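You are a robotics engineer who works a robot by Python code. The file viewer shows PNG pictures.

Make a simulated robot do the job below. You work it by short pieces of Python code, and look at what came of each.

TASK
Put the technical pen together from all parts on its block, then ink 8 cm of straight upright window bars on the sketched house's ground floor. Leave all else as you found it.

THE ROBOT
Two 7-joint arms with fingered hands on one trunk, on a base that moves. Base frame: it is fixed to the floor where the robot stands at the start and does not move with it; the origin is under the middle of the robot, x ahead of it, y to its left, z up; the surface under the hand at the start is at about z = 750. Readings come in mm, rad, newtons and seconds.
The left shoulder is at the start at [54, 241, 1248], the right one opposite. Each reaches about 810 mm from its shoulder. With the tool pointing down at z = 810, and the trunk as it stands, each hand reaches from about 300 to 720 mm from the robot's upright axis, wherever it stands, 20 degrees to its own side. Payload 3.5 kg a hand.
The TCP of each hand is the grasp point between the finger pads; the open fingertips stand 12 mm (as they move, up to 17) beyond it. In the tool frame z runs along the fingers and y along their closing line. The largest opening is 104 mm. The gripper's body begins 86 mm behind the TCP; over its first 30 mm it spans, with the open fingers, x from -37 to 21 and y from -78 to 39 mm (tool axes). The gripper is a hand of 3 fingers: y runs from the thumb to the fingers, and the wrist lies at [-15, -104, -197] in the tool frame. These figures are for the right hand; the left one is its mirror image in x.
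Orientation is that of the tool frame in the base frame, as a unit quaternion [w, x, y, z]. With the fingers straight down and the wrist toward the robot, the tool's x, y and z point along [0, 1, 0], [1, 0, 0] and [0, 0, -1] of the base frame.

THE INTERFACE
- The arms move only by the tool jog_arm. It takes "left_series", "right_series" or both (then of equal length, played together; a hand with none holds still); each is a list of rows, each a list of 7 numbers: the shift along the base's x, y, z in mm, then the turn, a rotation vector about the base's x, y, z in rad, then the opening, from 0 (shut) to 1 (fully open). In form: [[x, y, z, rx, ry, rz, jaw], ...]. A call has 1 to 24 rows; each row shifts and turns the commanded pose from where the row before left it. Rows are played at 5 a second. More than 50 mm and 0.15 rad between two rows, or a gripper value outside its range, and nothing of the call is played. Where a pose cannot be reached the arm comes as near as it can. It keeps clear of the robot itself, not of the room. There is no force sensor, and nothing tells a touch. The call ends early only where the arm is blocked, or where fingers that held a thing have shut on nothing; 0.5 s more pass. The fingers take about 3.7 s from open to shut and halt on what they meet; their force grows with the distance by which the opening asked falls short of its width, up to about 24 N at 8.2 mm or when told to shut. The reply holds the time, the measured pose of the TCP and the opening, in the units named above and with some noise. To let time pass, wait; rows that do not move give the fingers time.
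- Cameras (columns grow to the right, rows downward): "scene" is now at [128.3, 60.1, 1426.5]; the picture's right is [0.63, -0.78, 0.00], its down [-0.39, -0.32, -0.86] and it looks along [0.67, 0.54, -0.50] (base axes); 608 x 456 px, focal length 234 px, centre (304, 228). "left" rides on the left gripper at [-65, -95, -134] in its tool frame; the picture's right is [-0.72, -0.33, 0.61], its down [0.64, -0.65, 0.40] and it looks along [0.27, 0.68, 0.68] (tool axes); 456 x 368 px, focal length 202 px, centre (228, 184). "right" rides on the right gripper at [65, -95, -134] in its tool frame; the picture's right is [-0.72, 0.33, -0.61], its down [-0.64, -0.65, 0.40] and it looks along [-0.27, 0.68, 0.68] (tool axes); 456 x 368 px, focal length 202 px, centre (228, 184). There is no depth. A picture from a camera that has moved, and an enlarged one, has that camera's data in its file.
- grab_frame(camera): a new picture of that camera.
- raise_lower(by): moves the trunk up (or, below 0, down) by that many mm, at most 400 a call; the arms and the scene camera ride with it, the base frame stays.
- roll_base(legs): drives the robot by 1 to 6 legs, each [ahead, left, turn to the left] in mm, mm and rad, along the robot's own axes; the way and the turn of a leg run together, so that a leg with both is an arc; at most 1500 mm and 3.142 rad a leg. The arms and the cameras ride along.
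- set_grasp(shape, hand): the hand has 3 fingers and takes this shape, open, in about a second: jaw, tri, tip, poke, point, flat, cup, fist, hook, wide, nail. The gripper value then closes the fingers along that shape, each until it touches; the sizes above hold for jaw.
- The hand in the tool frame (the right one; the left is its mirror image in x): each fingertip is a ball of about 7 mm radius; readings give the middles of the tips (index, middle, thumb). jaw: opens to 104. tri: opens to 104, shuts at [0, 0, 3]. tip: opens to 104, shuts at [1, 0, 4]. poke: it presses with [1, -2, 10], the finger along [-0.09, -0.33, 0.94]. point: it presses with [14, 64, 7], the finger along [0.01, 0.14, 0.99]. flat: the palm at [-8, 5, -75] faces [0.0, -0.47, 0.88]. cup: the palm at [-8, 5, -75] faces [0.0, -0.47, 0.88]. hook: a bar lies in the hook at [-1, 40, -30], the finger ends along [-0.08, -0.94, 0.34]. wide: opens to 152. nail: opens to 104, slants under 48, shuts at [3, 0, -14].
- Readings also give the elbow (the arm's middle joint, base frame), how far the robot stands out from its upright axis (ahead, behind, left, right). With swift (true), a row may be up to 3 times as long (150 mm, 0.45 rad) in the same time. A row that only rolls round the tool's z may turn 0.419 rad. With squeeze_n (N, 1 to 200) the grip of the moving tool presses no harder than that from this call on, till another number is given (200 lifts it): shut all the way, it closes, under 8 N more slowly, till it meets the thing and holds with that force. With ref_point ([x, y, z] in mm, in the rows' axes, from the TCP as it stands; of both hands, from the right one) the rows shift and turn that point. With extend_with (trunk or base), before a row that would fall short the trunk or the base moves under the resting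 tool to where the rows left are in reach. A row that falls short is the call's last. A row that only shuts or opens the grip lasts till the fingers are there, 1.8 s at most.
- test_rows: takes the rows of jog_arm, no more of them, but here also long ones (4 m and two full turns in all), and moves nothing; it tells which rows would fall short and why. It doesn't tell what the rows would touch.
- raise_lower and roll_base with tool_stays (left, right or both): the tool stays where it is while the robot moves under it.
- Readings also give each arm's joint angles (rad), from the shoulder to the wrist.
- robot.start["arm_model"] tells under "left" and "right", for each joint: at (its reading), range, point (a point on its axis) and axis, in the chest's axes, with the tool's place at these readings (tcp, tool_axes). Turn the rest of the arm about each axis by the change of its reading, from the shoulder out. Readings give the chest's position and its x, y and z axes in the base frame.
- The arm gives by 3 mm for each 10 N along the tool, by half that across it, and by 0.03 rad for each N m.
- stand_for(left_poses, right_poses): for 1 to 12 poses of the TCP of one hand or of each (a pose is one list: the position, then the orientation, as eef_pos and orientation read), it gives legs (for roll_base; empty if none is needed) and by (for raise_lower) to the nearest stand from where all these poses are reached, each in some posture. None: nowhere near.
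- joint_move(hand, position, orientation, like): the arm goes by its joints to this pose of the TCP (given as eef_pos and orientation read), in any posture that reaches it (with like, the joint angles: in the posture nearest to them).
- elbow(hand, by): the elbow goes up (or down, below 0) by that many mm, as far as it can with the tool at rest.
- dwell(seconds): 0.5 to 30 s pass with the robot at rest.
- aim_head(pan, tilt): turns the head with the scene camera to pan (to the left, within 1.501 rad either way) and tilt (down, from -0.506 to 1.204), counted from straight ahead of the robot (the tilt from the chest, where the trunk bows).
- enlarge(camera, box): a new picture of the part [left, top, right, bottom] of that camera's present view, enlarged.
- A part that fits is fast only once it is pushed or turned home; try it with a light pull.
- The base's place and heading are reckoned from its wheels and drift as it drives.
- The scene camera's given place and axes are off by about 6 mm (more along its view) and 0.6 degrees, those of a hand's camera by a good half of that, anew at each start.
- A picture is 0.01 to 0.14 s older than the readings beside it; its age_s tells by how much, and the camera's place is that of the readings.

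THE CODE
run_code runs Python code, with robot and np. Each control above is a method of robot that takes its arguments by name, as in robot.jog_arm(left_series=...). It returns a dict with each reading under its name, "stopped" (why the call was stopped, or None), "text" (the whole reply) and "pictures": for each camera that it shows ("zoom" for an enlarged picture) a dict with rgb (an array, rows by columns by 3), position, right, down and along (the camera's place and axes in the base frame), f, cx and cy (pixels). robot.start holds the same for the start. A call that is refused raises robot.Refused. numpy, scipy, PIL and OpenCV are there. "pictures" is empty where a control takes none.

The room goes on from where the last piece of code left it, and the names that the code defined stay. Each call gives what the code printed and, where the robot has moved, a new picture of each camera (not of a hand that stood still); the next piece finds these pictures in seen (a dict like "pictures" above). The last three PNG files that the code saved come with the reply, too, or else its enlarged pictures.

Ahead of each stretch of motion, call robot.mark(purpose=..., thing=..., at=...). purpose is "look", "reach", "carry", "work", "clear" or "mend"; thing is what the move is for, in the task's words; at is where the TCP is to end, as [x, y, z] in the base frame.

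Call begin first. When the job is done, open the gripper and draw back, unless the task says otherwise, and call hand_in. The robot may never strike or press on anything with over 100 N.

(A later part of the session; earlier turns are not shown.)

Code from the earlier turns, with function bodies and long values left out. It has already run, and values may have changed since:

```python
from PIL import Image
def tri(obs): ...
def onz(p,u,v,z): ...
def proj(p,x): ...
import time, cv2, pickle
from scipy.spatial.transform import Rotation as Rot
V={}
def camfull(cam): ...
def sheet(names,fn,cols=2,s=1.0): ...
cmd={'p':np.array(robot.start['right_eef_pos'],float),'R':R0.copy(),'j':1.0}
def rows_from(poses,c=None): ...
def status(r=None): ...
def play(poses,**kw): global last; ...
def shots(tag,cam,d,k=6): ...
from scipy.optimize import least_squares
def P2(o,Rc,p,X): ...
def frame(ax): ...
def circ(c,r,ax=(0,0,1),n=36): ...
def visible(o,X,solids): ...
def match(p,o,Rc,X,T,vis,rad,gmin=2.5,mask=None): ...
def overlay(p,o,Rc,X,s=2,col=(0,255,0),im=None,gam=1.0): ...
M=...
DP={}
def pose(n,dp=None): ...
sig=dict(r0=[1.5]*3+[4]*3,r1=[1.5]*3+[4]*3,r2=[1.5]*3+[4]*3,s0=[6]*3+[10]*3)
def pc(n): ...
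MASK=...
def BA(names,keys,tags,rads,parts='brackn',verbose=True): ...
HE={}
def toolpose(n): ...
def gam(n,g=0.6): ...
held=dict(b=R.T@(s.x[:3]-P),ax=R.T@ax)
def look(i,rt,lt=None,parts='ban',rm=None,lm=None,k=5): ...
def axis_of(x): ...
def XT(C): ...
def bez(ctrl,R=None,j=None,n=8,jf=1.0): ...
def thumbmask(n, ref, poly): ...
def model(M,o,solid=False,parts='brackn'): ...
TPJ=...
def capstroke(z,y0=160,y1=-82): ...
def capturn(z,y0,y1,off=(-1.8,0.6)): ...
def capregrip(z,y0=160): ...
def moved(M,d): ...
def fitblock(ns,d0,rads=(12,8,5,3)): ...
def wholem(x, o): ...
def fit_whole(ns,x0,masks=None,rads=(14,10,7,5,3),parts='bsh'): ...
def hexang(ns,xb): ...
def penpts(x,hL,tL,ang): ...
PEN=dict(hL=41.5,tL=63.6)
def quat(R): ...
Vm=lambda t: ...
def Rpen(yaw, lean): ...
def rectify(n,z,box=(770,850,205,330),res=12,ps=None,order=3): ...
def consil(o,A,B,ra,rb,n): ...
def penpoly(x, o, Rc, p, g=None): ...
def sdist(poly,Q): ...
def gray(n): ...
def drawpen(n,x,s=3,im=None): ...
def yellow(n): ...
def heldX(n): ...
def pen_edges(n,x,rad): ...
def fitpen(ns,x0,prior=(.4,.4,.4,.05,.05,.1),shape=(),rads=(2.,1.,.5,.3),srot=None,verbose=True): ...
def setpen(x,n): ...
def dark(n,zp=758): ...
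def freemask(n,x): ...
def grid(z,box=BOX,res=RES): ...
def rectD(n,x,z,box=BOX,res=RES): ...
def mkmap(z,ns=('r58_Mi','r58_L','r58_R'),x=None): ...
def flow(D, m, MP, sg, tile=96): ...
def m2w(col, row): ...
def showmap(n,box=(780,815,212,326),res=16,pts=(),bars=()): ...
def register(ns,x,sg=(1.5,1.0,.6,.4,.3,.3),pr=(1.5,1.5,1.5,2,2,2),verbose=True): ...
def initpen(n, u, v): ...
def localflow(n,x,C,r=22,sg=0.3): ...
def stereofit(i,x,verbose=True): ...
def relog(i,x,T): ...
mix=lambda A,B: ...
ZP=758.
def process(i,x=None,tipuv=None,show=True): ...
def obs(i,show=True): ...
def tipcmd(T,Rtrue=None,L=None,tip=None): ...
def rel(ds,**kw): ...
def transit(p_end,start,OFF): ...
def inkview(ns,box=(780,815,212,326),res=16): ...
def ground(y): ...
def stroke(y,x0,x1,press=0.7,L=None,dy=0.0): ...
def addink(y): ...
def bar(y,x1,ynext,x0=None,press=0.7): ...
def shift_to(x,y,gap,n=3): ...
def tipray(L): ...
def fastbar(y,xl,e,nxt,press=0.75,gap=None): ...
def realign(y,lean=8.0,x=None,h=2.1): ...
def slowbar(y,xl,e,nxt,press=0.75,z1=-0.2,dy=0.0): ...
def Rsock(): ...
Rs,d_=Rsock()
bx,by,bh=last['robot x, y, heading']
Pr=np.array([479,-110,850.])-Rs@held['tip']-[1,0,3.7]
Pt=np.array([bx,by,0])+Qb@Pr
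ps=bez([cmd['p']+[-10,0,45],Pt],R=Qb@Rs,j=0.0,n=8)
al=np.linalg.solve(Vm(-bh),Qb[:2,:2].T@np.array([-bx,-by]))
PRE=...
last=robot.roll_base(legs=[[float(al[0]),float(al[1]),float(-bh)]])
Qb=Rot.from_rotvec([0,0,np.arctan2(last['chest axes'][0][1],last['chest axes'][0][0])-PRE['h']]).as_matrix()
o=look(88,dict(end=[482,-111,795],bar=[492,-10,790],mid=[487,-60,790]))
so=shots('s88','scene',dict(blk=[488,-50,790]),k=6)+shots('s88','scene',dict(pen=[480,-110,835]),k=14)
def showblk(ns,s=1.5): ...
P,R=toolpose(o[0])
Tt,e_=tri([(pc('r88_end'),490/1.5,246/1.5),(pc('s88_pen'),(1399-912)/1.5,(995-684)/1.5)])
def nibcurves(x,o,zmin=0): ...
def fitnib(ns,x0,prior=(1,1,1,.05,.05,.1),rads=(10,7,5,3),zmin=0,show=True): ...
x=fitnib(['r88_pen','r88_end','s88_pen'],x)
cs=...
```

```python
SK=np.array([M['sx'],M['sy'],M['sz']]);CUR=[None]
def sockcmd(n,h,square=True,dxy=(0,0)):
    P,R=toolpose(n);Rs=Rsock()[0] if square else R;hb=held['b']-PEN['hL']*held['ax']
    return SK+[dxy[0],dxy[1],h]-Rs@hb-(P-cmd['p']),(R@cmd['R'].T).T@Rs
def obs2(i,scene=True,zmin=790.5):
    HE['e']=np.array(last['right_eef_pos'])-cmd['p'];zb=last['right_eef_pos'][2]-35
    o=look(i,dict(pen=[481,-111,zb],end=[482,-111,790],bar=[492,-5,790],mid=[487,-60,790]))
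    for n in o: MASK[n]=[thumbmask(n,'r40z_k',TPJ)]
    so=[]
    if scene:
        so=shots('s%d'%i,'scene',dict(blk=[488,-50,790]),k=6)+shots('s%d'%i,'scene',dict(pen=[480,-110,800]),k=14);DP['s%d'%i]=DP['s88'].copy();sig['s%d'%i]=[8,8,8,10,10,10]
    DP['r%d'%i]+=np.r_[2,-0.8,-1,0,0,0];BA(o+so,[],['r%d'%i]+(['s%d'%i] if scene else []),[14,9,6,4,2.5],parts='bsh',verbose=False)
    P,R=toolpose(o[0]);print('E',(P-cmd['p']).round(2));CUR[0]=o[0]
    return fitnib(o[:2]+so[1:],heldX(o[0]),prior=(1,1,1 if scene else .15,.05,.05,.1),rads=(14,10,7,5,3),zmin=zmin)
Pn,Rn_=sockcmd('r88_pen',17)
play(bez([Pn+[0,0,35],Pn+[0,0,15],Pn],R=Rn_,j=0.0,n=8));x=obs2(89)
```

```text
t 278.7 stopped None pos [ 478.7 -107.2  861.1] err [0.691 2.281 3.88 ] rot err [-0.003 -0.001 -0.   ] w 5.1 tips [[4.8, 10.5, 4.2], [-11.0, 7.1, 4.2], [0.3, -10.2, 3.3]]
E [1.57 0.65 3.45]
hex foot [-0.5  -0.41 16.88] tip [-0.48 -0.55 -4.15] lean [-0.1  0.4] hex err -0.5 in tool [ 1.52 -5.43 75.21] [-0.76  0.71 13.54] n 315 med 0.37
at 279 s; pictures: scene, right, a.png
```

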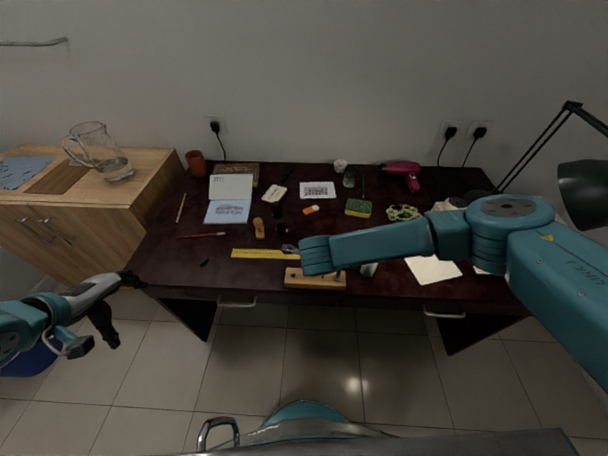

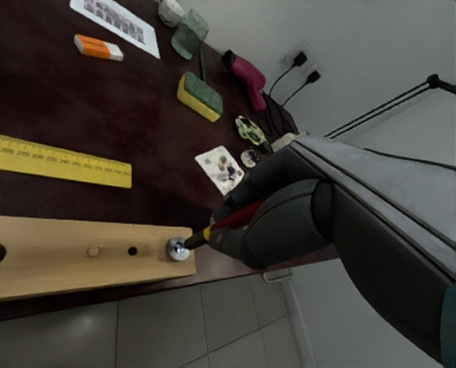

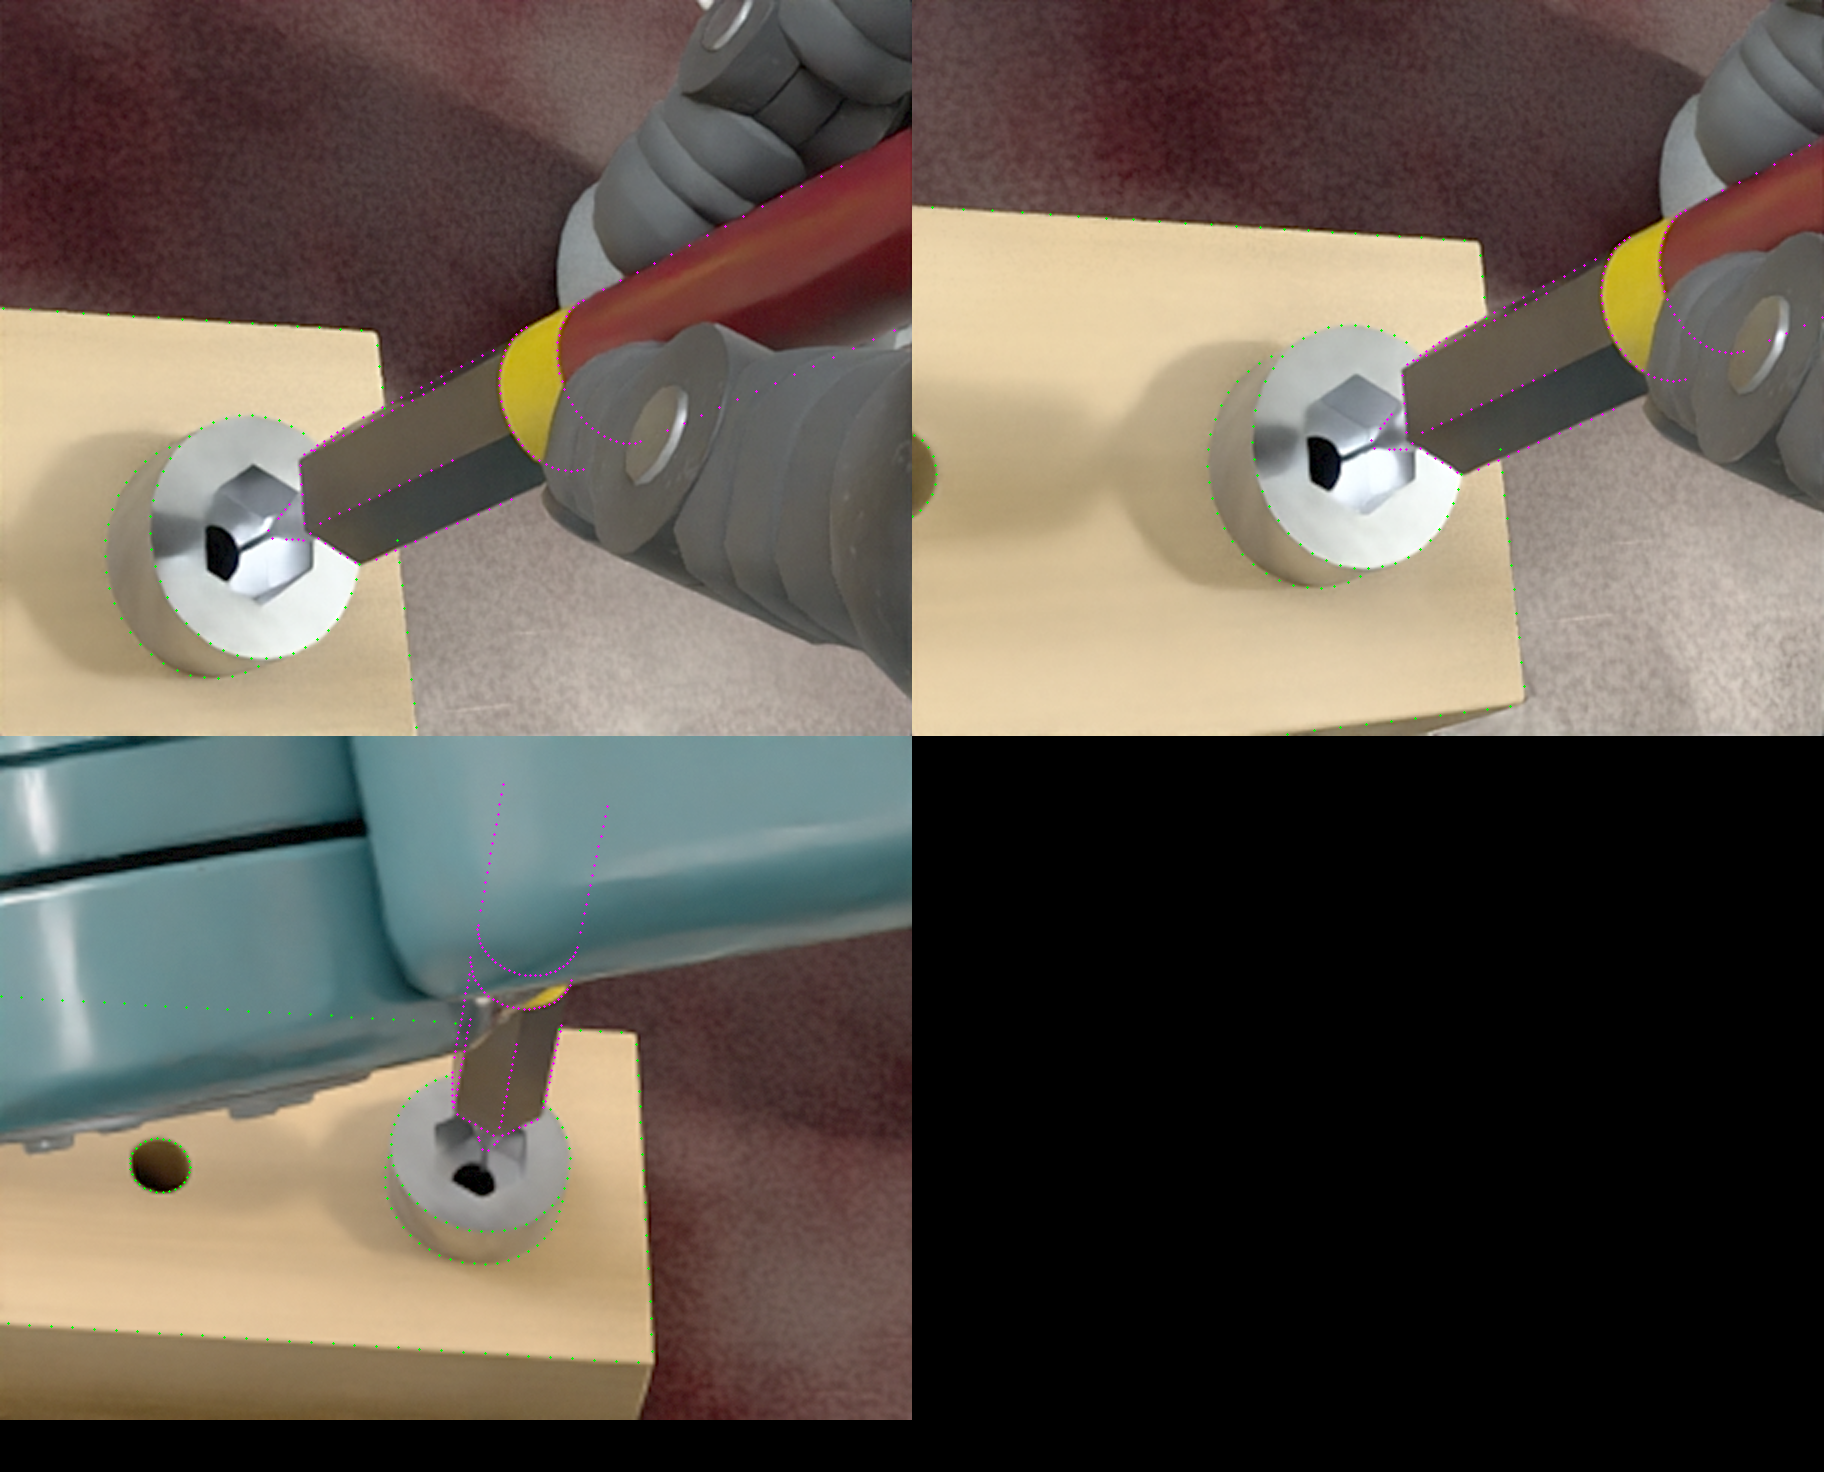

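```python
Pn,Rn_=sockcmd(CUR[0],1.5,square=False)
play(bez([Pn+[0,0,10],Pn+[0,0,5],Pn],R=Rn_,j=0.0,n=5));x=obs2(90,scene=False)
sp=shots('s90','scene',dict(pen=[480,-110,795]),k=16);rz=shots('r90','right',dict(z=[481,-111,793]),k=12)
sheet([gam(rz[0],.7),gam(sp[0],.7)],'b.png',s=1.6)
```

```text
t 280.1 stopped None pos [ 478.7 -108.5  845.3] err [0.191 0.571 3.46 ] rot err [-0.002 -0.003 -0.005] w 3.9 tips [[4.8, 10.5, 4.2], [-11.0, 7.1, 4.2], [0.3, -10.2, 3.3]]
E [1.   0.2  3.45]
hex foot [-0.27  1.53  1.44] tip [ -0.24   2.34 -19.57] lean [-0.1 -2.2] hex err -2.3 in tool [ 3.82 -7.06 74.99] [-0.5   0.82 13.62] n 245 med 0.51
at 280 s; pictures: scene, right, a.png, b.png
```

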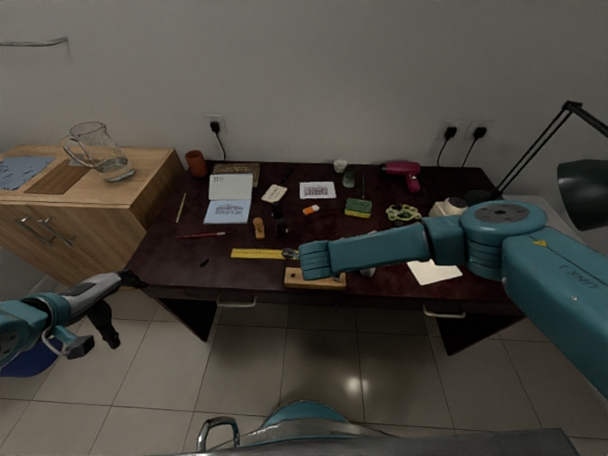

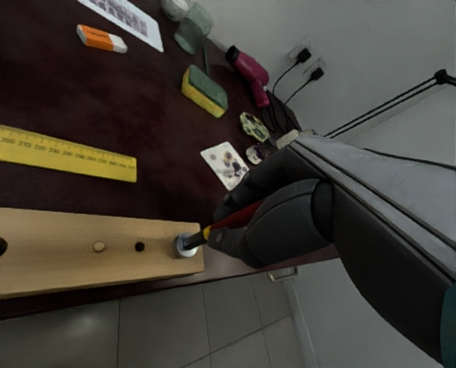

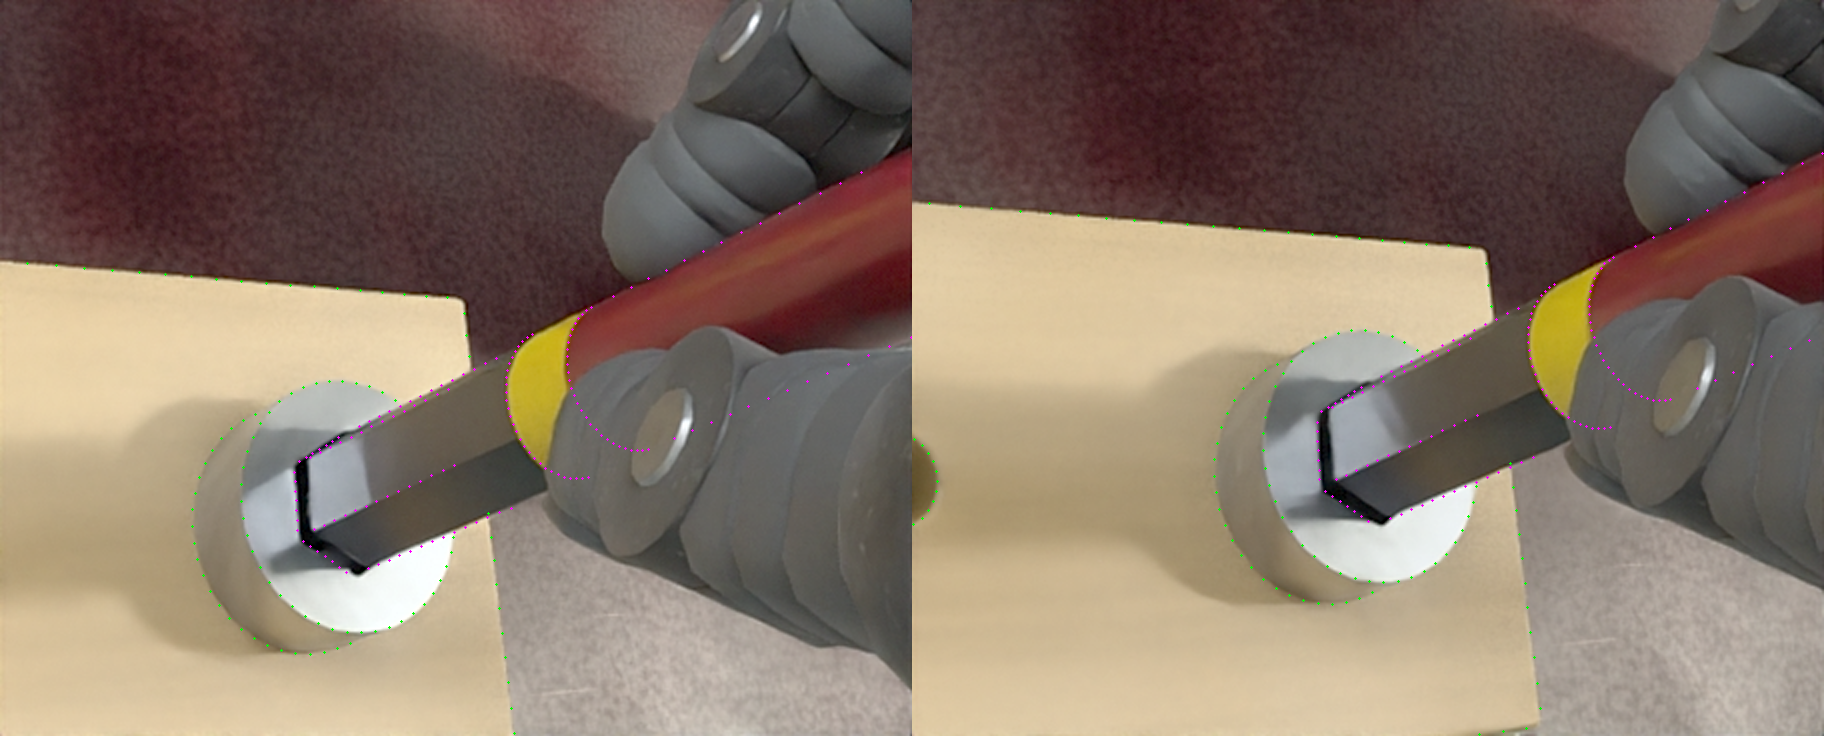

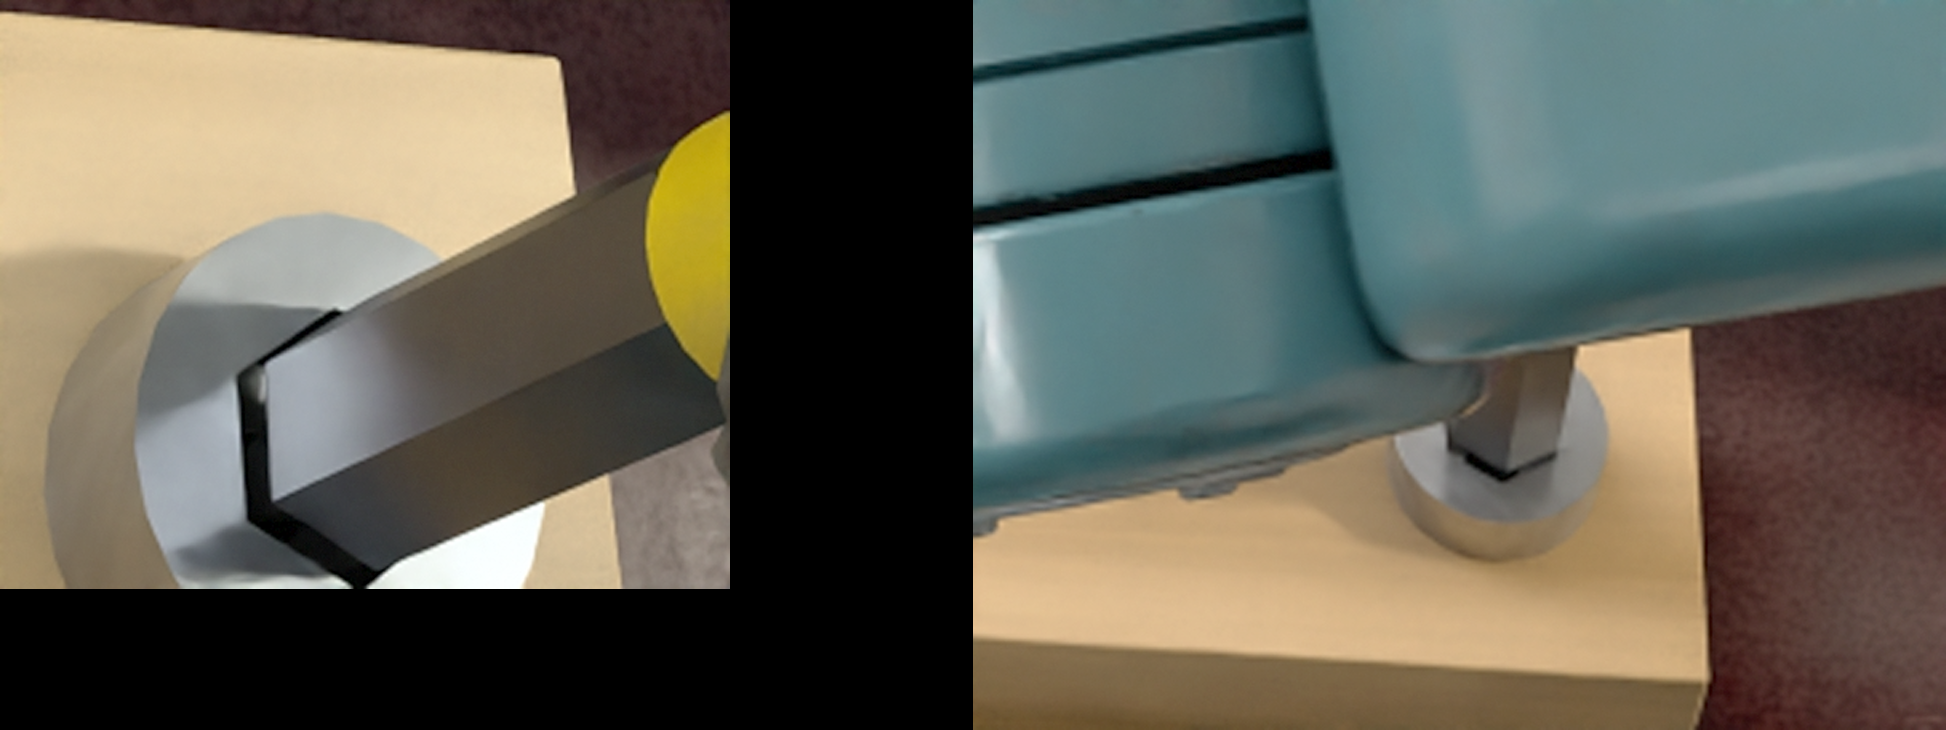

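```python
def crop(n,X,half,s,g=0.7):
    u,v=np.round(proj(pc(n),X)).astype(int);l,t=u-half,v-half;im=gam(n,g)[t:t+2*half,l:l+2*half];CR[n]=(l,t,s);return cv2.resize(im,None,fx=s,fy=s,interpolation=cv2.INTER_CUBIC)
CR={}
def closeup(i):
    rz=shots('r%d'%i,'right',dict(z=[479,-111,789]),k=12);sp=shots('s%d'%i,'scene',dict(pen=[480,-110,790]),k=16);DP['s%d'%i]=DP['s89'].copy()
    sheet([crop(rz[0],SK+[0,3,0],112,4),crop(sp[0],SK,56,8)],'b.png')
closeup(90)
```

```text
at 280 s; pictures: b.png
```

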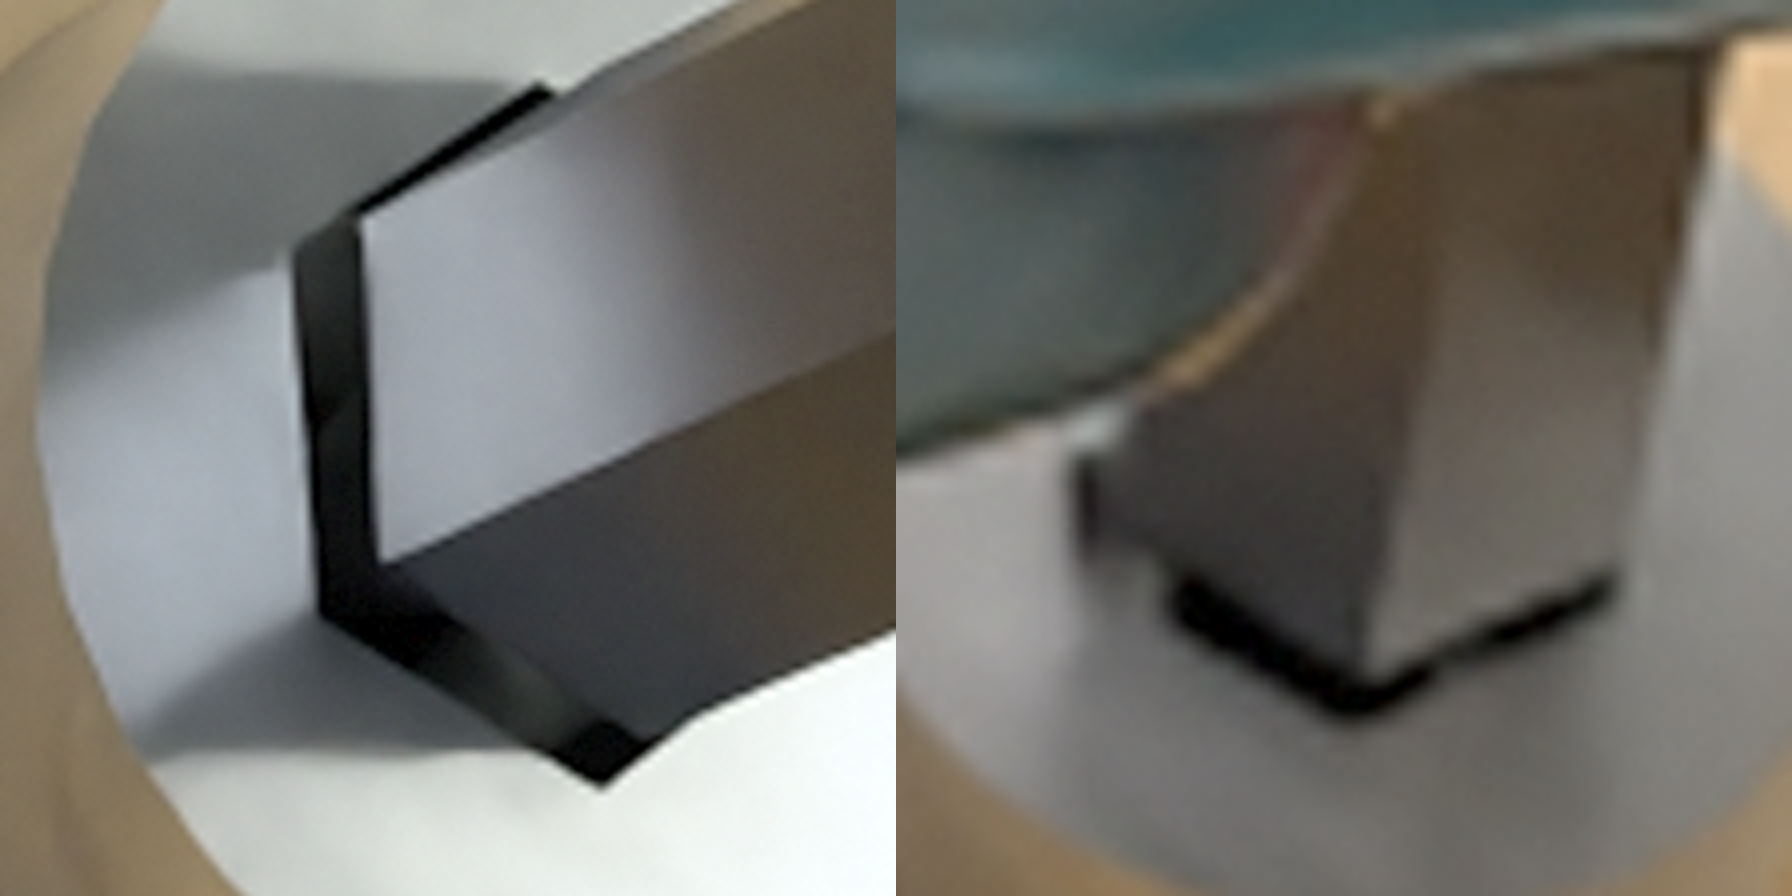

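```python
def hexoff(i,rs,rp,ss,sp):
    A=[];b=[]
    for n,S_,P_,dx in(('r%d_z'%i,rs,rp,0),('s%d_pen'%i,ss,sp,896)):
        l,t,s=CR[n];f=lambda q:onz(pc(n),l+(q[0]-dx)/s,t+q[1]/s,M['sz']);Sx=np.array([f(q) for q in S_]);Px=np.array([f(q) for q in P_])
        ang=M['ha']+np.round((np.arctan2(Sx[:,1]-SK[1],Sx[:,0]-SK[0])-M['ha'])/(np.pi/3))*np.pi/3;U=np.c_[np.cos(ang),np.sin(ang)]
        if len(U)>2:
            for Q in(Sx,Px): z=np.linalg.lstsq(np.c_[np.ones(len(U)),U@[1,1j]],Q[:,:2]@[1,1j],rcond=None)[0];print('centre',np.round(z[0]-SK[0]-1j*SK[1],2),'R',abs(z[1]).round(2),'ang',np.degrees(np.angle(z[1])).round(1))
        d=((Px[:,:2]-6.93*U)-(Sx[:,:2]-7.25*U)).mean(0);oo,_=pose(n);sl=(SK[:2]-oo[:2])/(oo[2]-SK[2]);print(n,d,sl);A+=[[1,0,sl[0]],[0,1,sl[1]]];b+=list(d)
    z=np.linalg.lstsq(np.array(A),np.array(b),rcond=None)[0];print('offset',z,np.array(A)@z-b);return z
z=hexoff(90,[(542,82),(290,250),(321,610),(604,789)],[(603,68),(361,220),(382,565),(655,738)],[(1350,722),(1618,598),(1082,570)],[(1372,678),(1615,565),(1125,535)])
```

```text
centre (0.06-0.02j) R 7.3 ang -0.1
centre (0.56-1.51j) R 7.02 ang -1.2
r90_z [ 0.55  -1.473] [ 0.188 -0.711]
centre (0.11-0.04j) R 7.08 ang 0.3
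centre (0.64-0.64j) R 6.49 ang -0.1
s90_pen [ 0.722 -0.581] [ 0.557 -0.181]
offset [ 0.157 -0.454  1.286] [-0.151  0.105  0.151 -0.105]
at 280 s; pictures: none, as the robot has not moved
```

```python
rel([(-0.1,0.3,-0.3),(-0.12,0.35,-1.2),(-0.12,0.35,-2.4),(-0.12,0.35,-3.5)])
held.update(b=np.array([-0.76,0.71,13.54]),tip=np.array([1.52,-5.43,75.21]));held['ax']=(held['b']-held['tip'])/np.linalg.norm(held['b']-held['tip'])
x=obs2(91,scene=False,zmin=793);closeup(91)
```

```text
t 281.1 stopped None pos [ 478.6 -107.9  841.5] err [0.211 0.821 3.16 ] rot err [-0.003 -0.001 -0.003] w 3.8 tips [[4.8, 10.5, 4.2], [-11.0, 7.1, 4.2], [0.3, -10.2, 3.3]]
E [0.99 0.69 4.07]
hex foot [ 0.37 -0.21 -1.36] tip [  0.83  -0.81 -22.38] lean [-1.2  1.6] hex err -2.4 in tool [ 1.62 -3.6  75.36] [-0.42  0.69 13.52] n 187 med 0.39
at 281 s; pictures: scene, right, a.png, b.png
```

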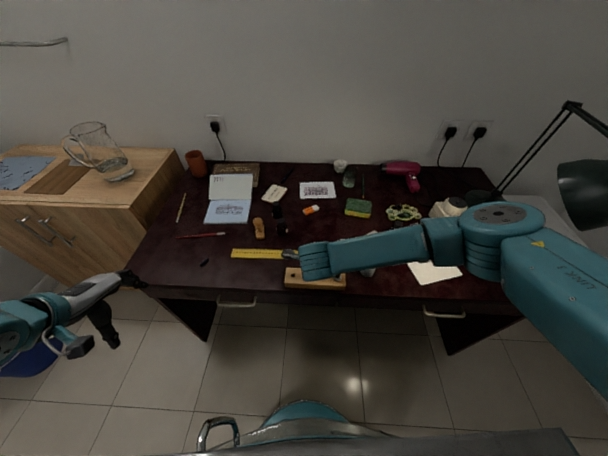

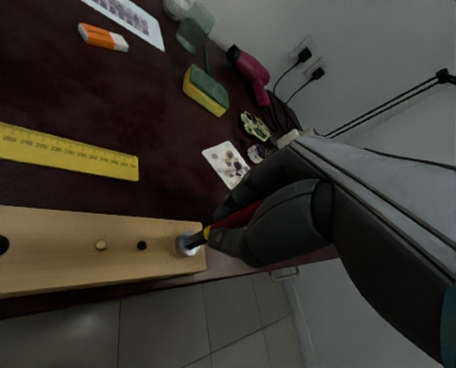

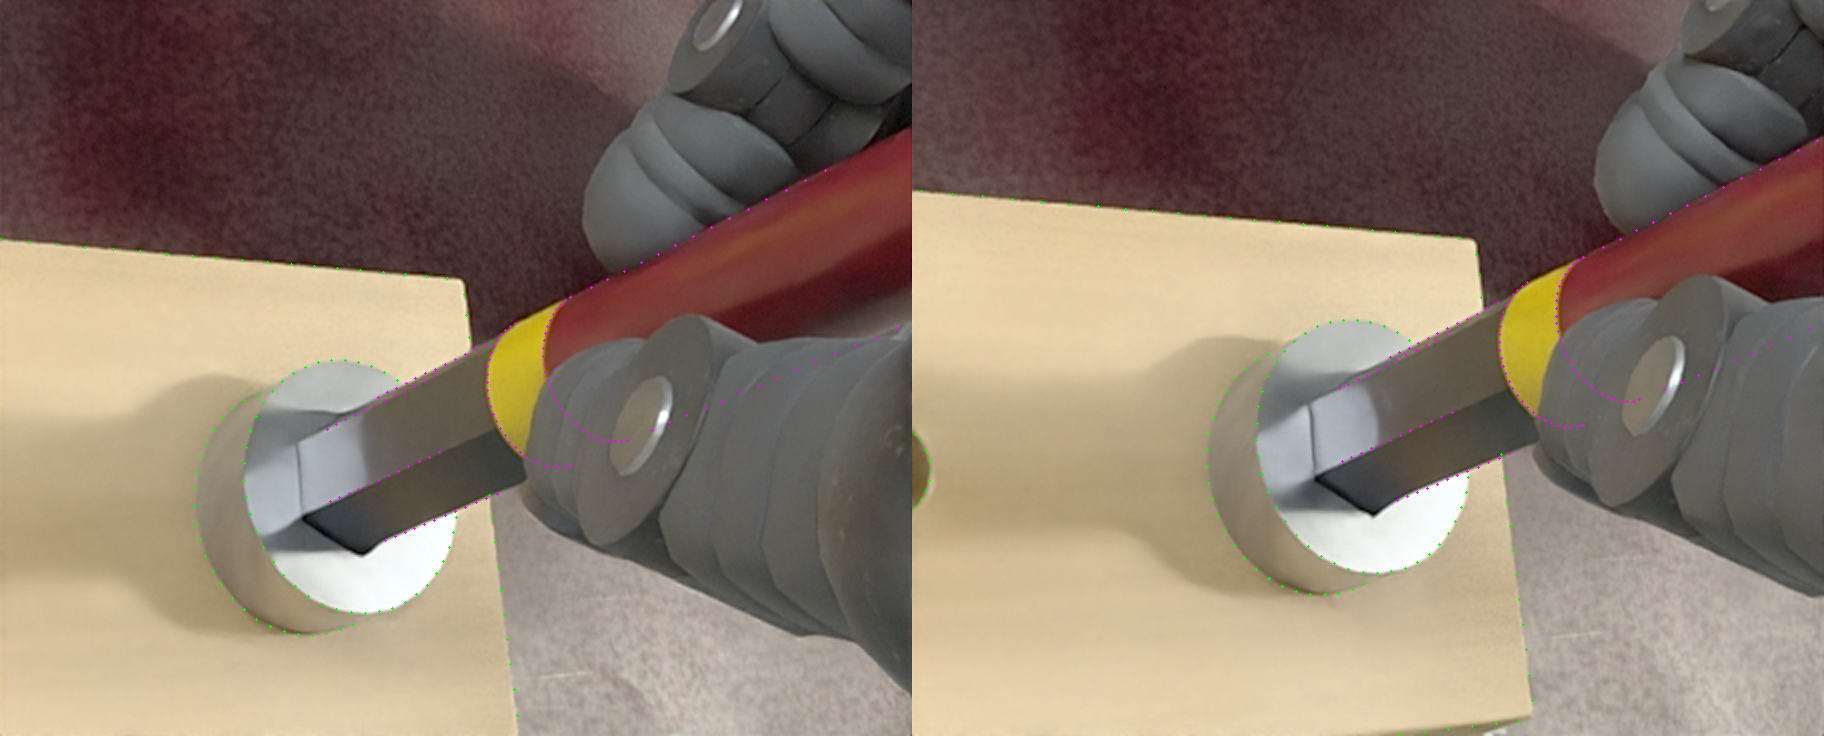

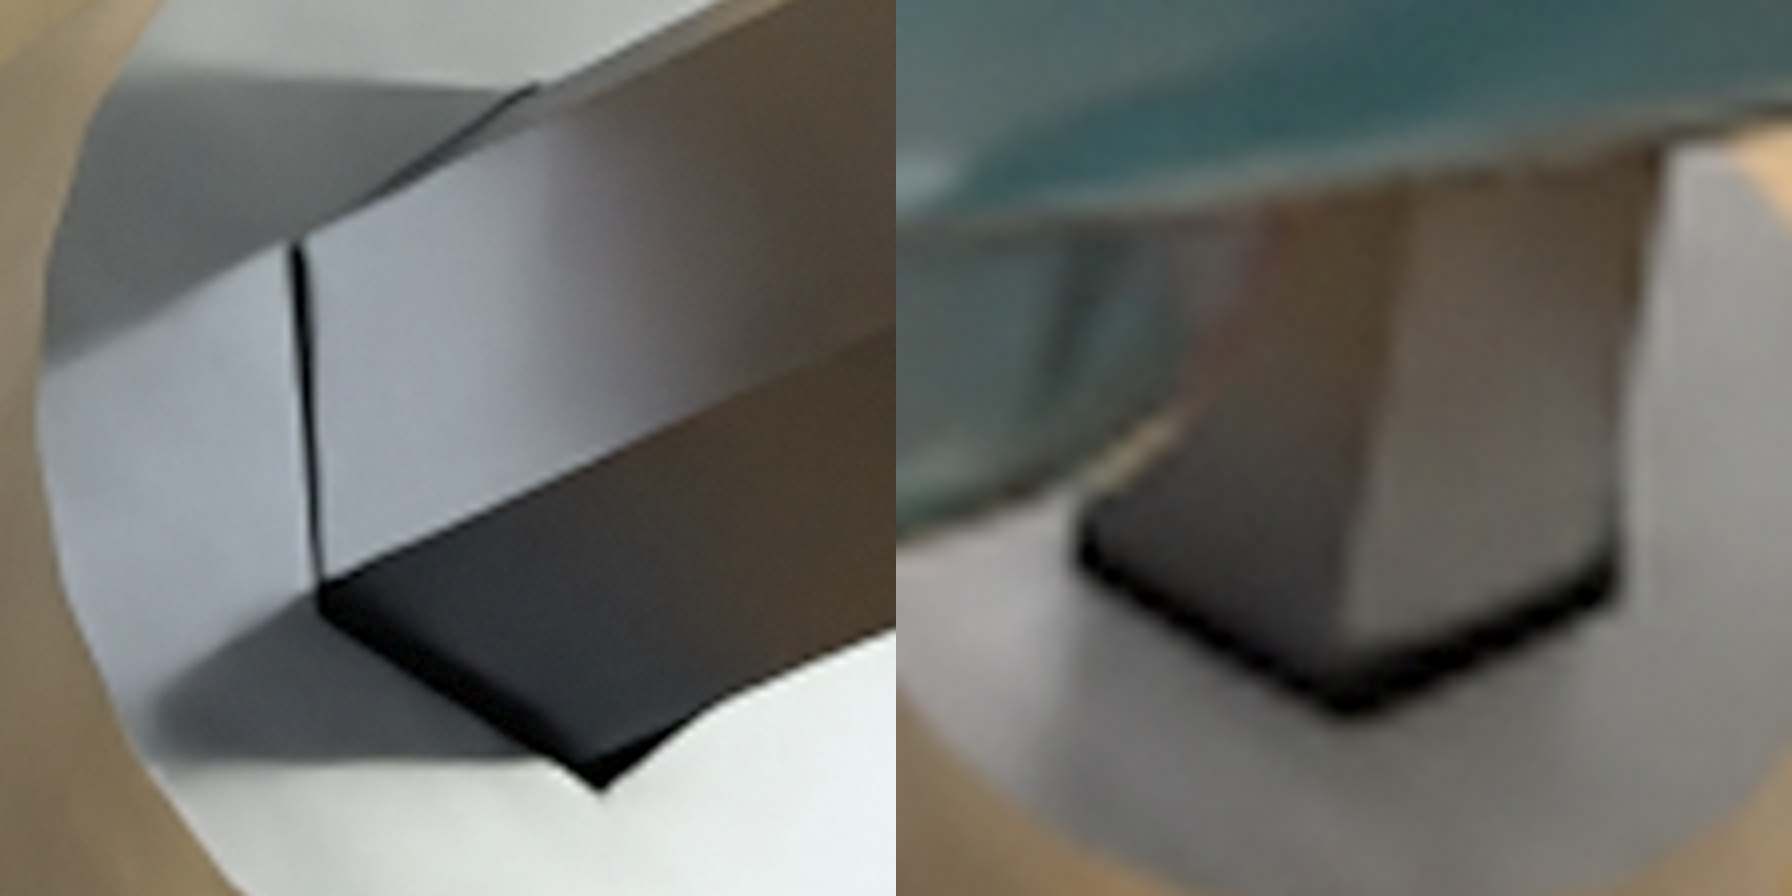

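```python
rel([(0.1,-0.3,-0.9),(0.25,-0.6,-2.2),(0.3,-0.7,-3.4)])
x=obs2(92,scene=False,zmin=793)
```

```text
t 282.3 stopped None pos [ 479.  -109.5  838.2] err [ 0.311 -0.079  3.26 ] rot err [-0.003 -0.001 -0.003] w 4.3 tips [[4.8, 10.5, 4.2], [-11.0, 7.1, 4.2], [0.3, -10.2, 3.3]]
E [1.68 0.11 3.33]
hex foot [ 0.4  -1.13 -5.54] tip [  0.46  -1.37 -26.57] lean [-0.2  0.7] hex err -0.9 in tool [ 1.34 -5.06 75.28] [-0.77  0.77 13.56] n 170 med 0.37
at 282 s; pictures: scene, right, a.png
```

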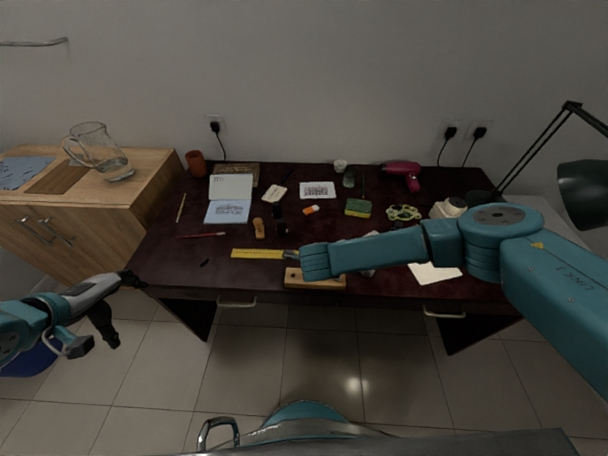

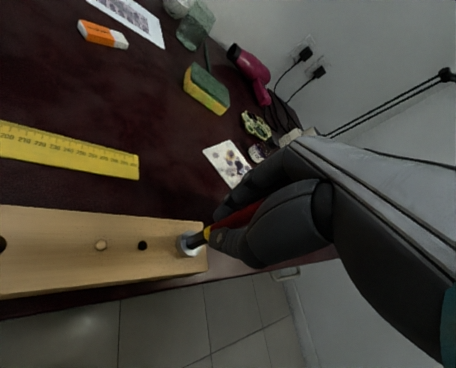

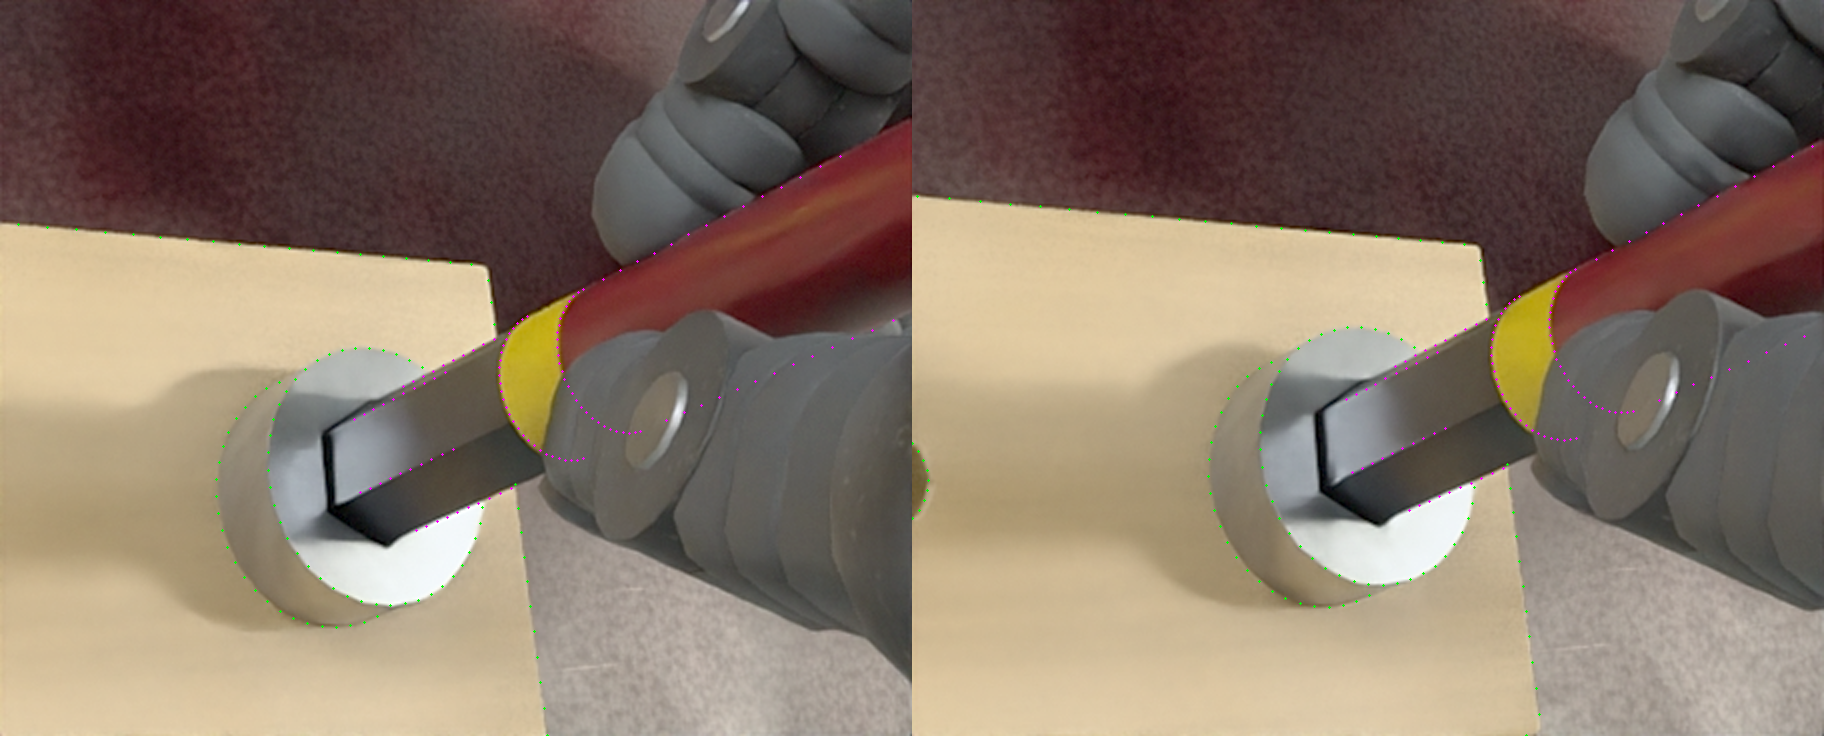

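```python
rel([(-0.05,0.1,-1.2),(-0.1,0.2,-2.5),(-0.1,0.2,-3.4)])
x=obs2(93,scene=False,zmin=793)
robot.mark(purpose="clear",thing="technical pen",at=[400,-190,960])
play([(cmd['p'],cmd['R'],0.38)])
rz=shots('r94','right',dict(z=[481,-111,835]),k=3.2);sheet([gam(rz[0],.6)],'b.png',cols=1,s=2)
```

```text
t 283.3 stopped None pos [ 479.6 -109.2  836.7] err [1.011 0.021 5.16 ] rot err [-0.003 -0.001 -0.003] w 4.3 tips [[4.8, 10.5, 4.2], [-11.0, 7.1, 4.2], [0.3, -10.2, 3.3]]
E [ 1.68 -0.27  4.22]
hex foot [ 0.3  -0.77 -8.09] tip [  0.32  -0.76 -29.12] lean [-0.1 -0. ] hex err -0.7 in tool [ 1.77 -5.6  75.25] [-0.72  0.78 13.6 ] n 155 med 0.37
t 284.8 stopped None pos [ 479.6 -109.2  836.9] err [1.011 0.021 5.36 ] rot err [-0.002  0.001 -0.003] w 38.2 tips [[6.5, 26.8, 3.9], [-10.8, 27.0, 3.7], [0.1, -27.9, 3.3]]
at 285 s; pictures: scene, right, a.png, b.png
```

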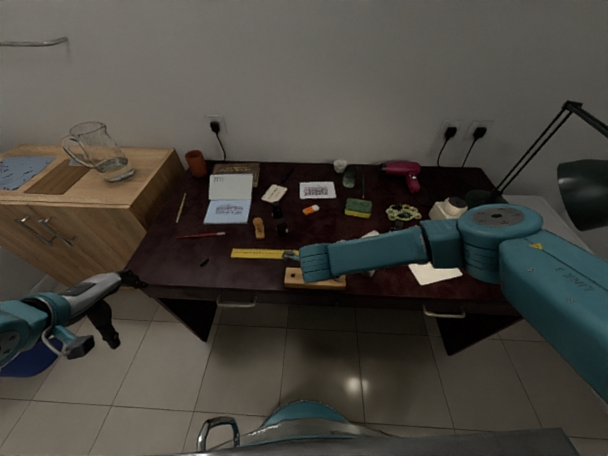

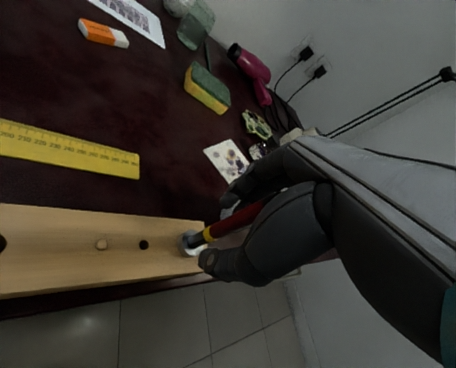

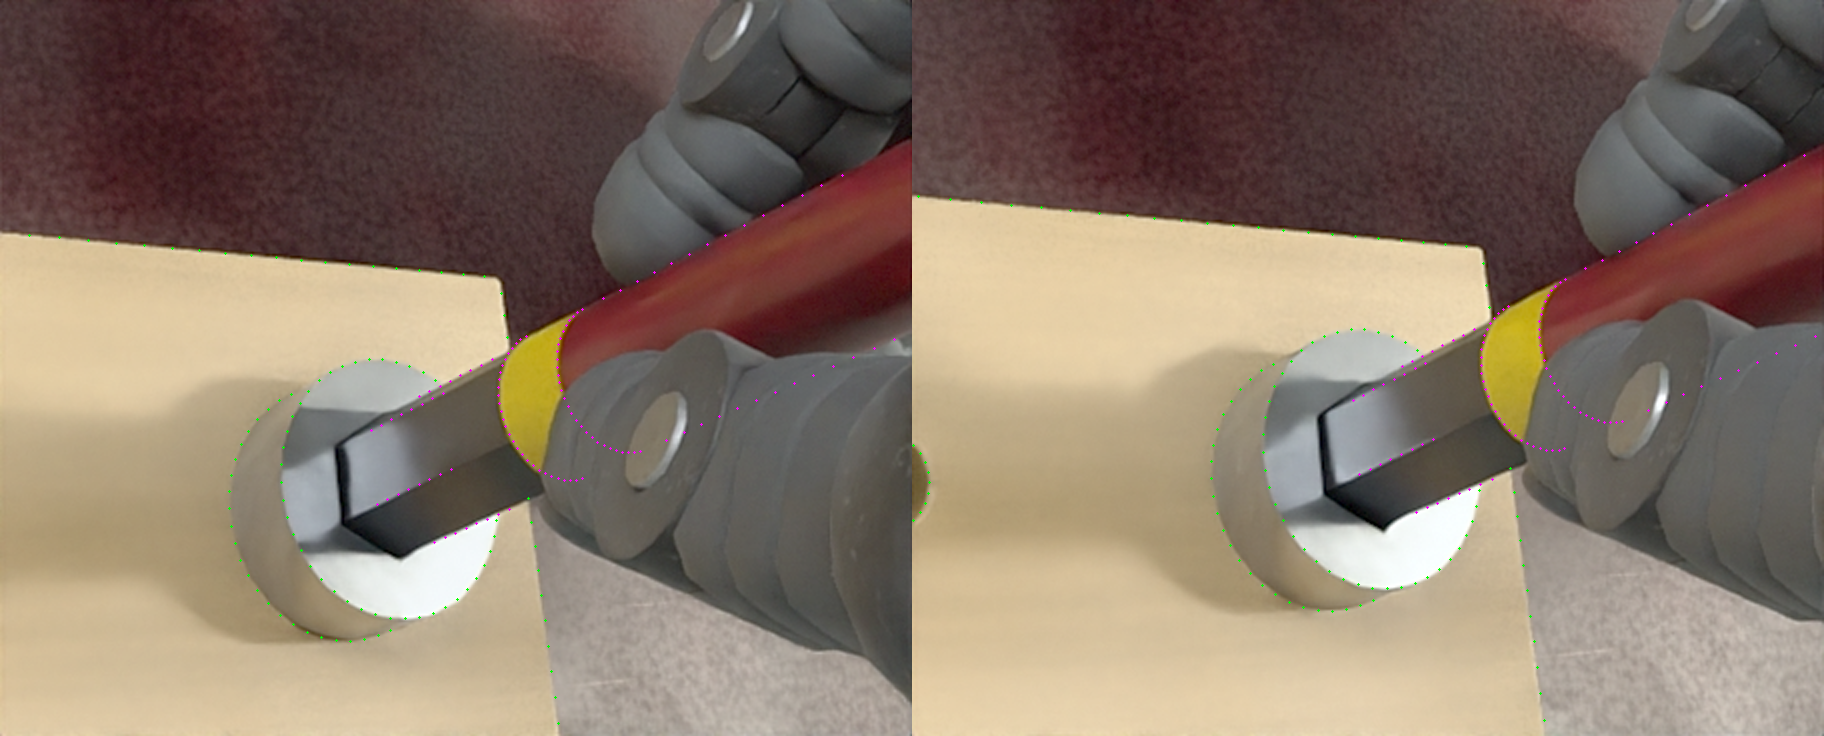

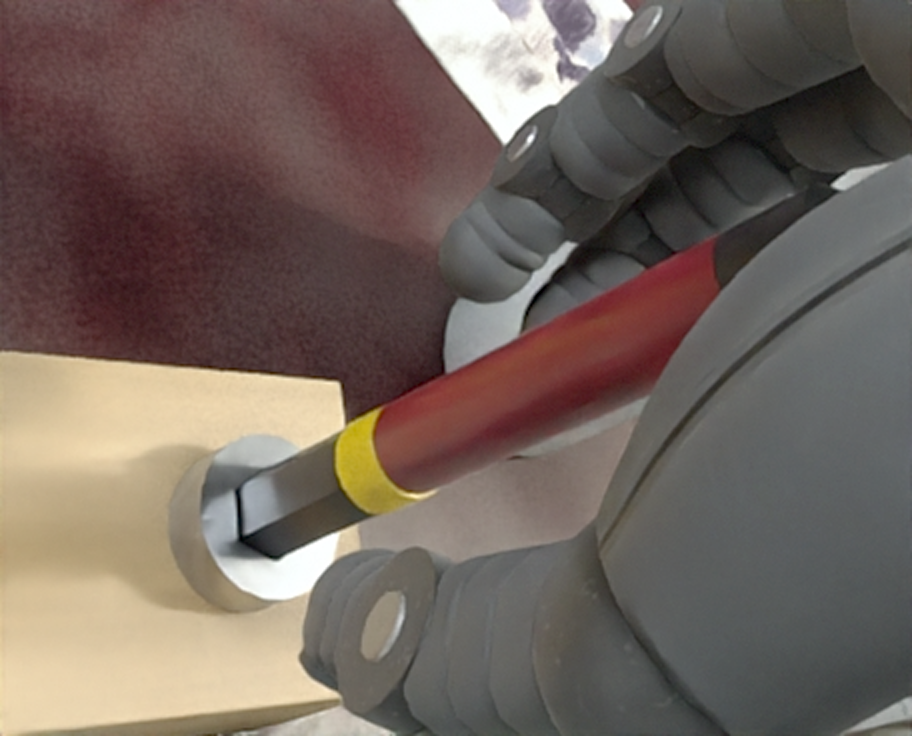

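```python
p0=cmd['p'].copy()
path=[(0,0,4,.42),(0,0,14,.46),(0,0,30,.5),(0,0,50,.55),(0,0,72,.6),(-2,0,93,.65),(-9,0,112,.7),(-22,0,128,.76),(-39,0,139,.82),(-56,0,146,.88),(-68,0,149,.94),(-73,0,150,1.0)]
ps=[(p0+np.array(q[:3],float),cmd['R'],q[3]) for q in path]
t=robot.test_rows(right_series=rows_from(ps))['text'];print(t)
if t.startswith('every row'):
    robot.mark(purpose="clear",thing="technical pen",at=[float(v) for v in ps[-1][0]])
    play(ps)
    so=shots('s95','scene',dict(pen=[484,-70,820],sk=[805,268,758]),k=6)+shots('r95','right',dict(pen=[481,-111,835]),k=4)
    sheet([gam(so[0],.7),V[so[1]]['rgb'],gam(so[2],.7)],'a.png',cols=2,s=1.5)
    Image.fromarray(np.hstack([cv2.resize(robot.start['pictures']['scene']['rgb'],None,fx=1.5,fy=1.5),cv2.resize(camfull('scene')['rgb'],None,fx=1.5,fy=1.5)])).save('b.png')
```

```text
every row is in reach
right fingertips at the last pose, as now bent (base frame): [[431.0, -121.0, 984.0], [420.0, -134.0, 985.0], [385.0, -90.0, 980.0]]
t 287.7 stopped None pos [ 405.  -108.6  986.6] err [-0.589  0.621  5.06 ] rot err [-0.002 -0.005 -0.002] w 103.8 tips [[6.1, 57.8, 3.1], [-11.3, 58.6, 4.1], [0.7, -58.9, 1.6]]
at 288 s; pictures: scene, right, a.png, b.png
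```

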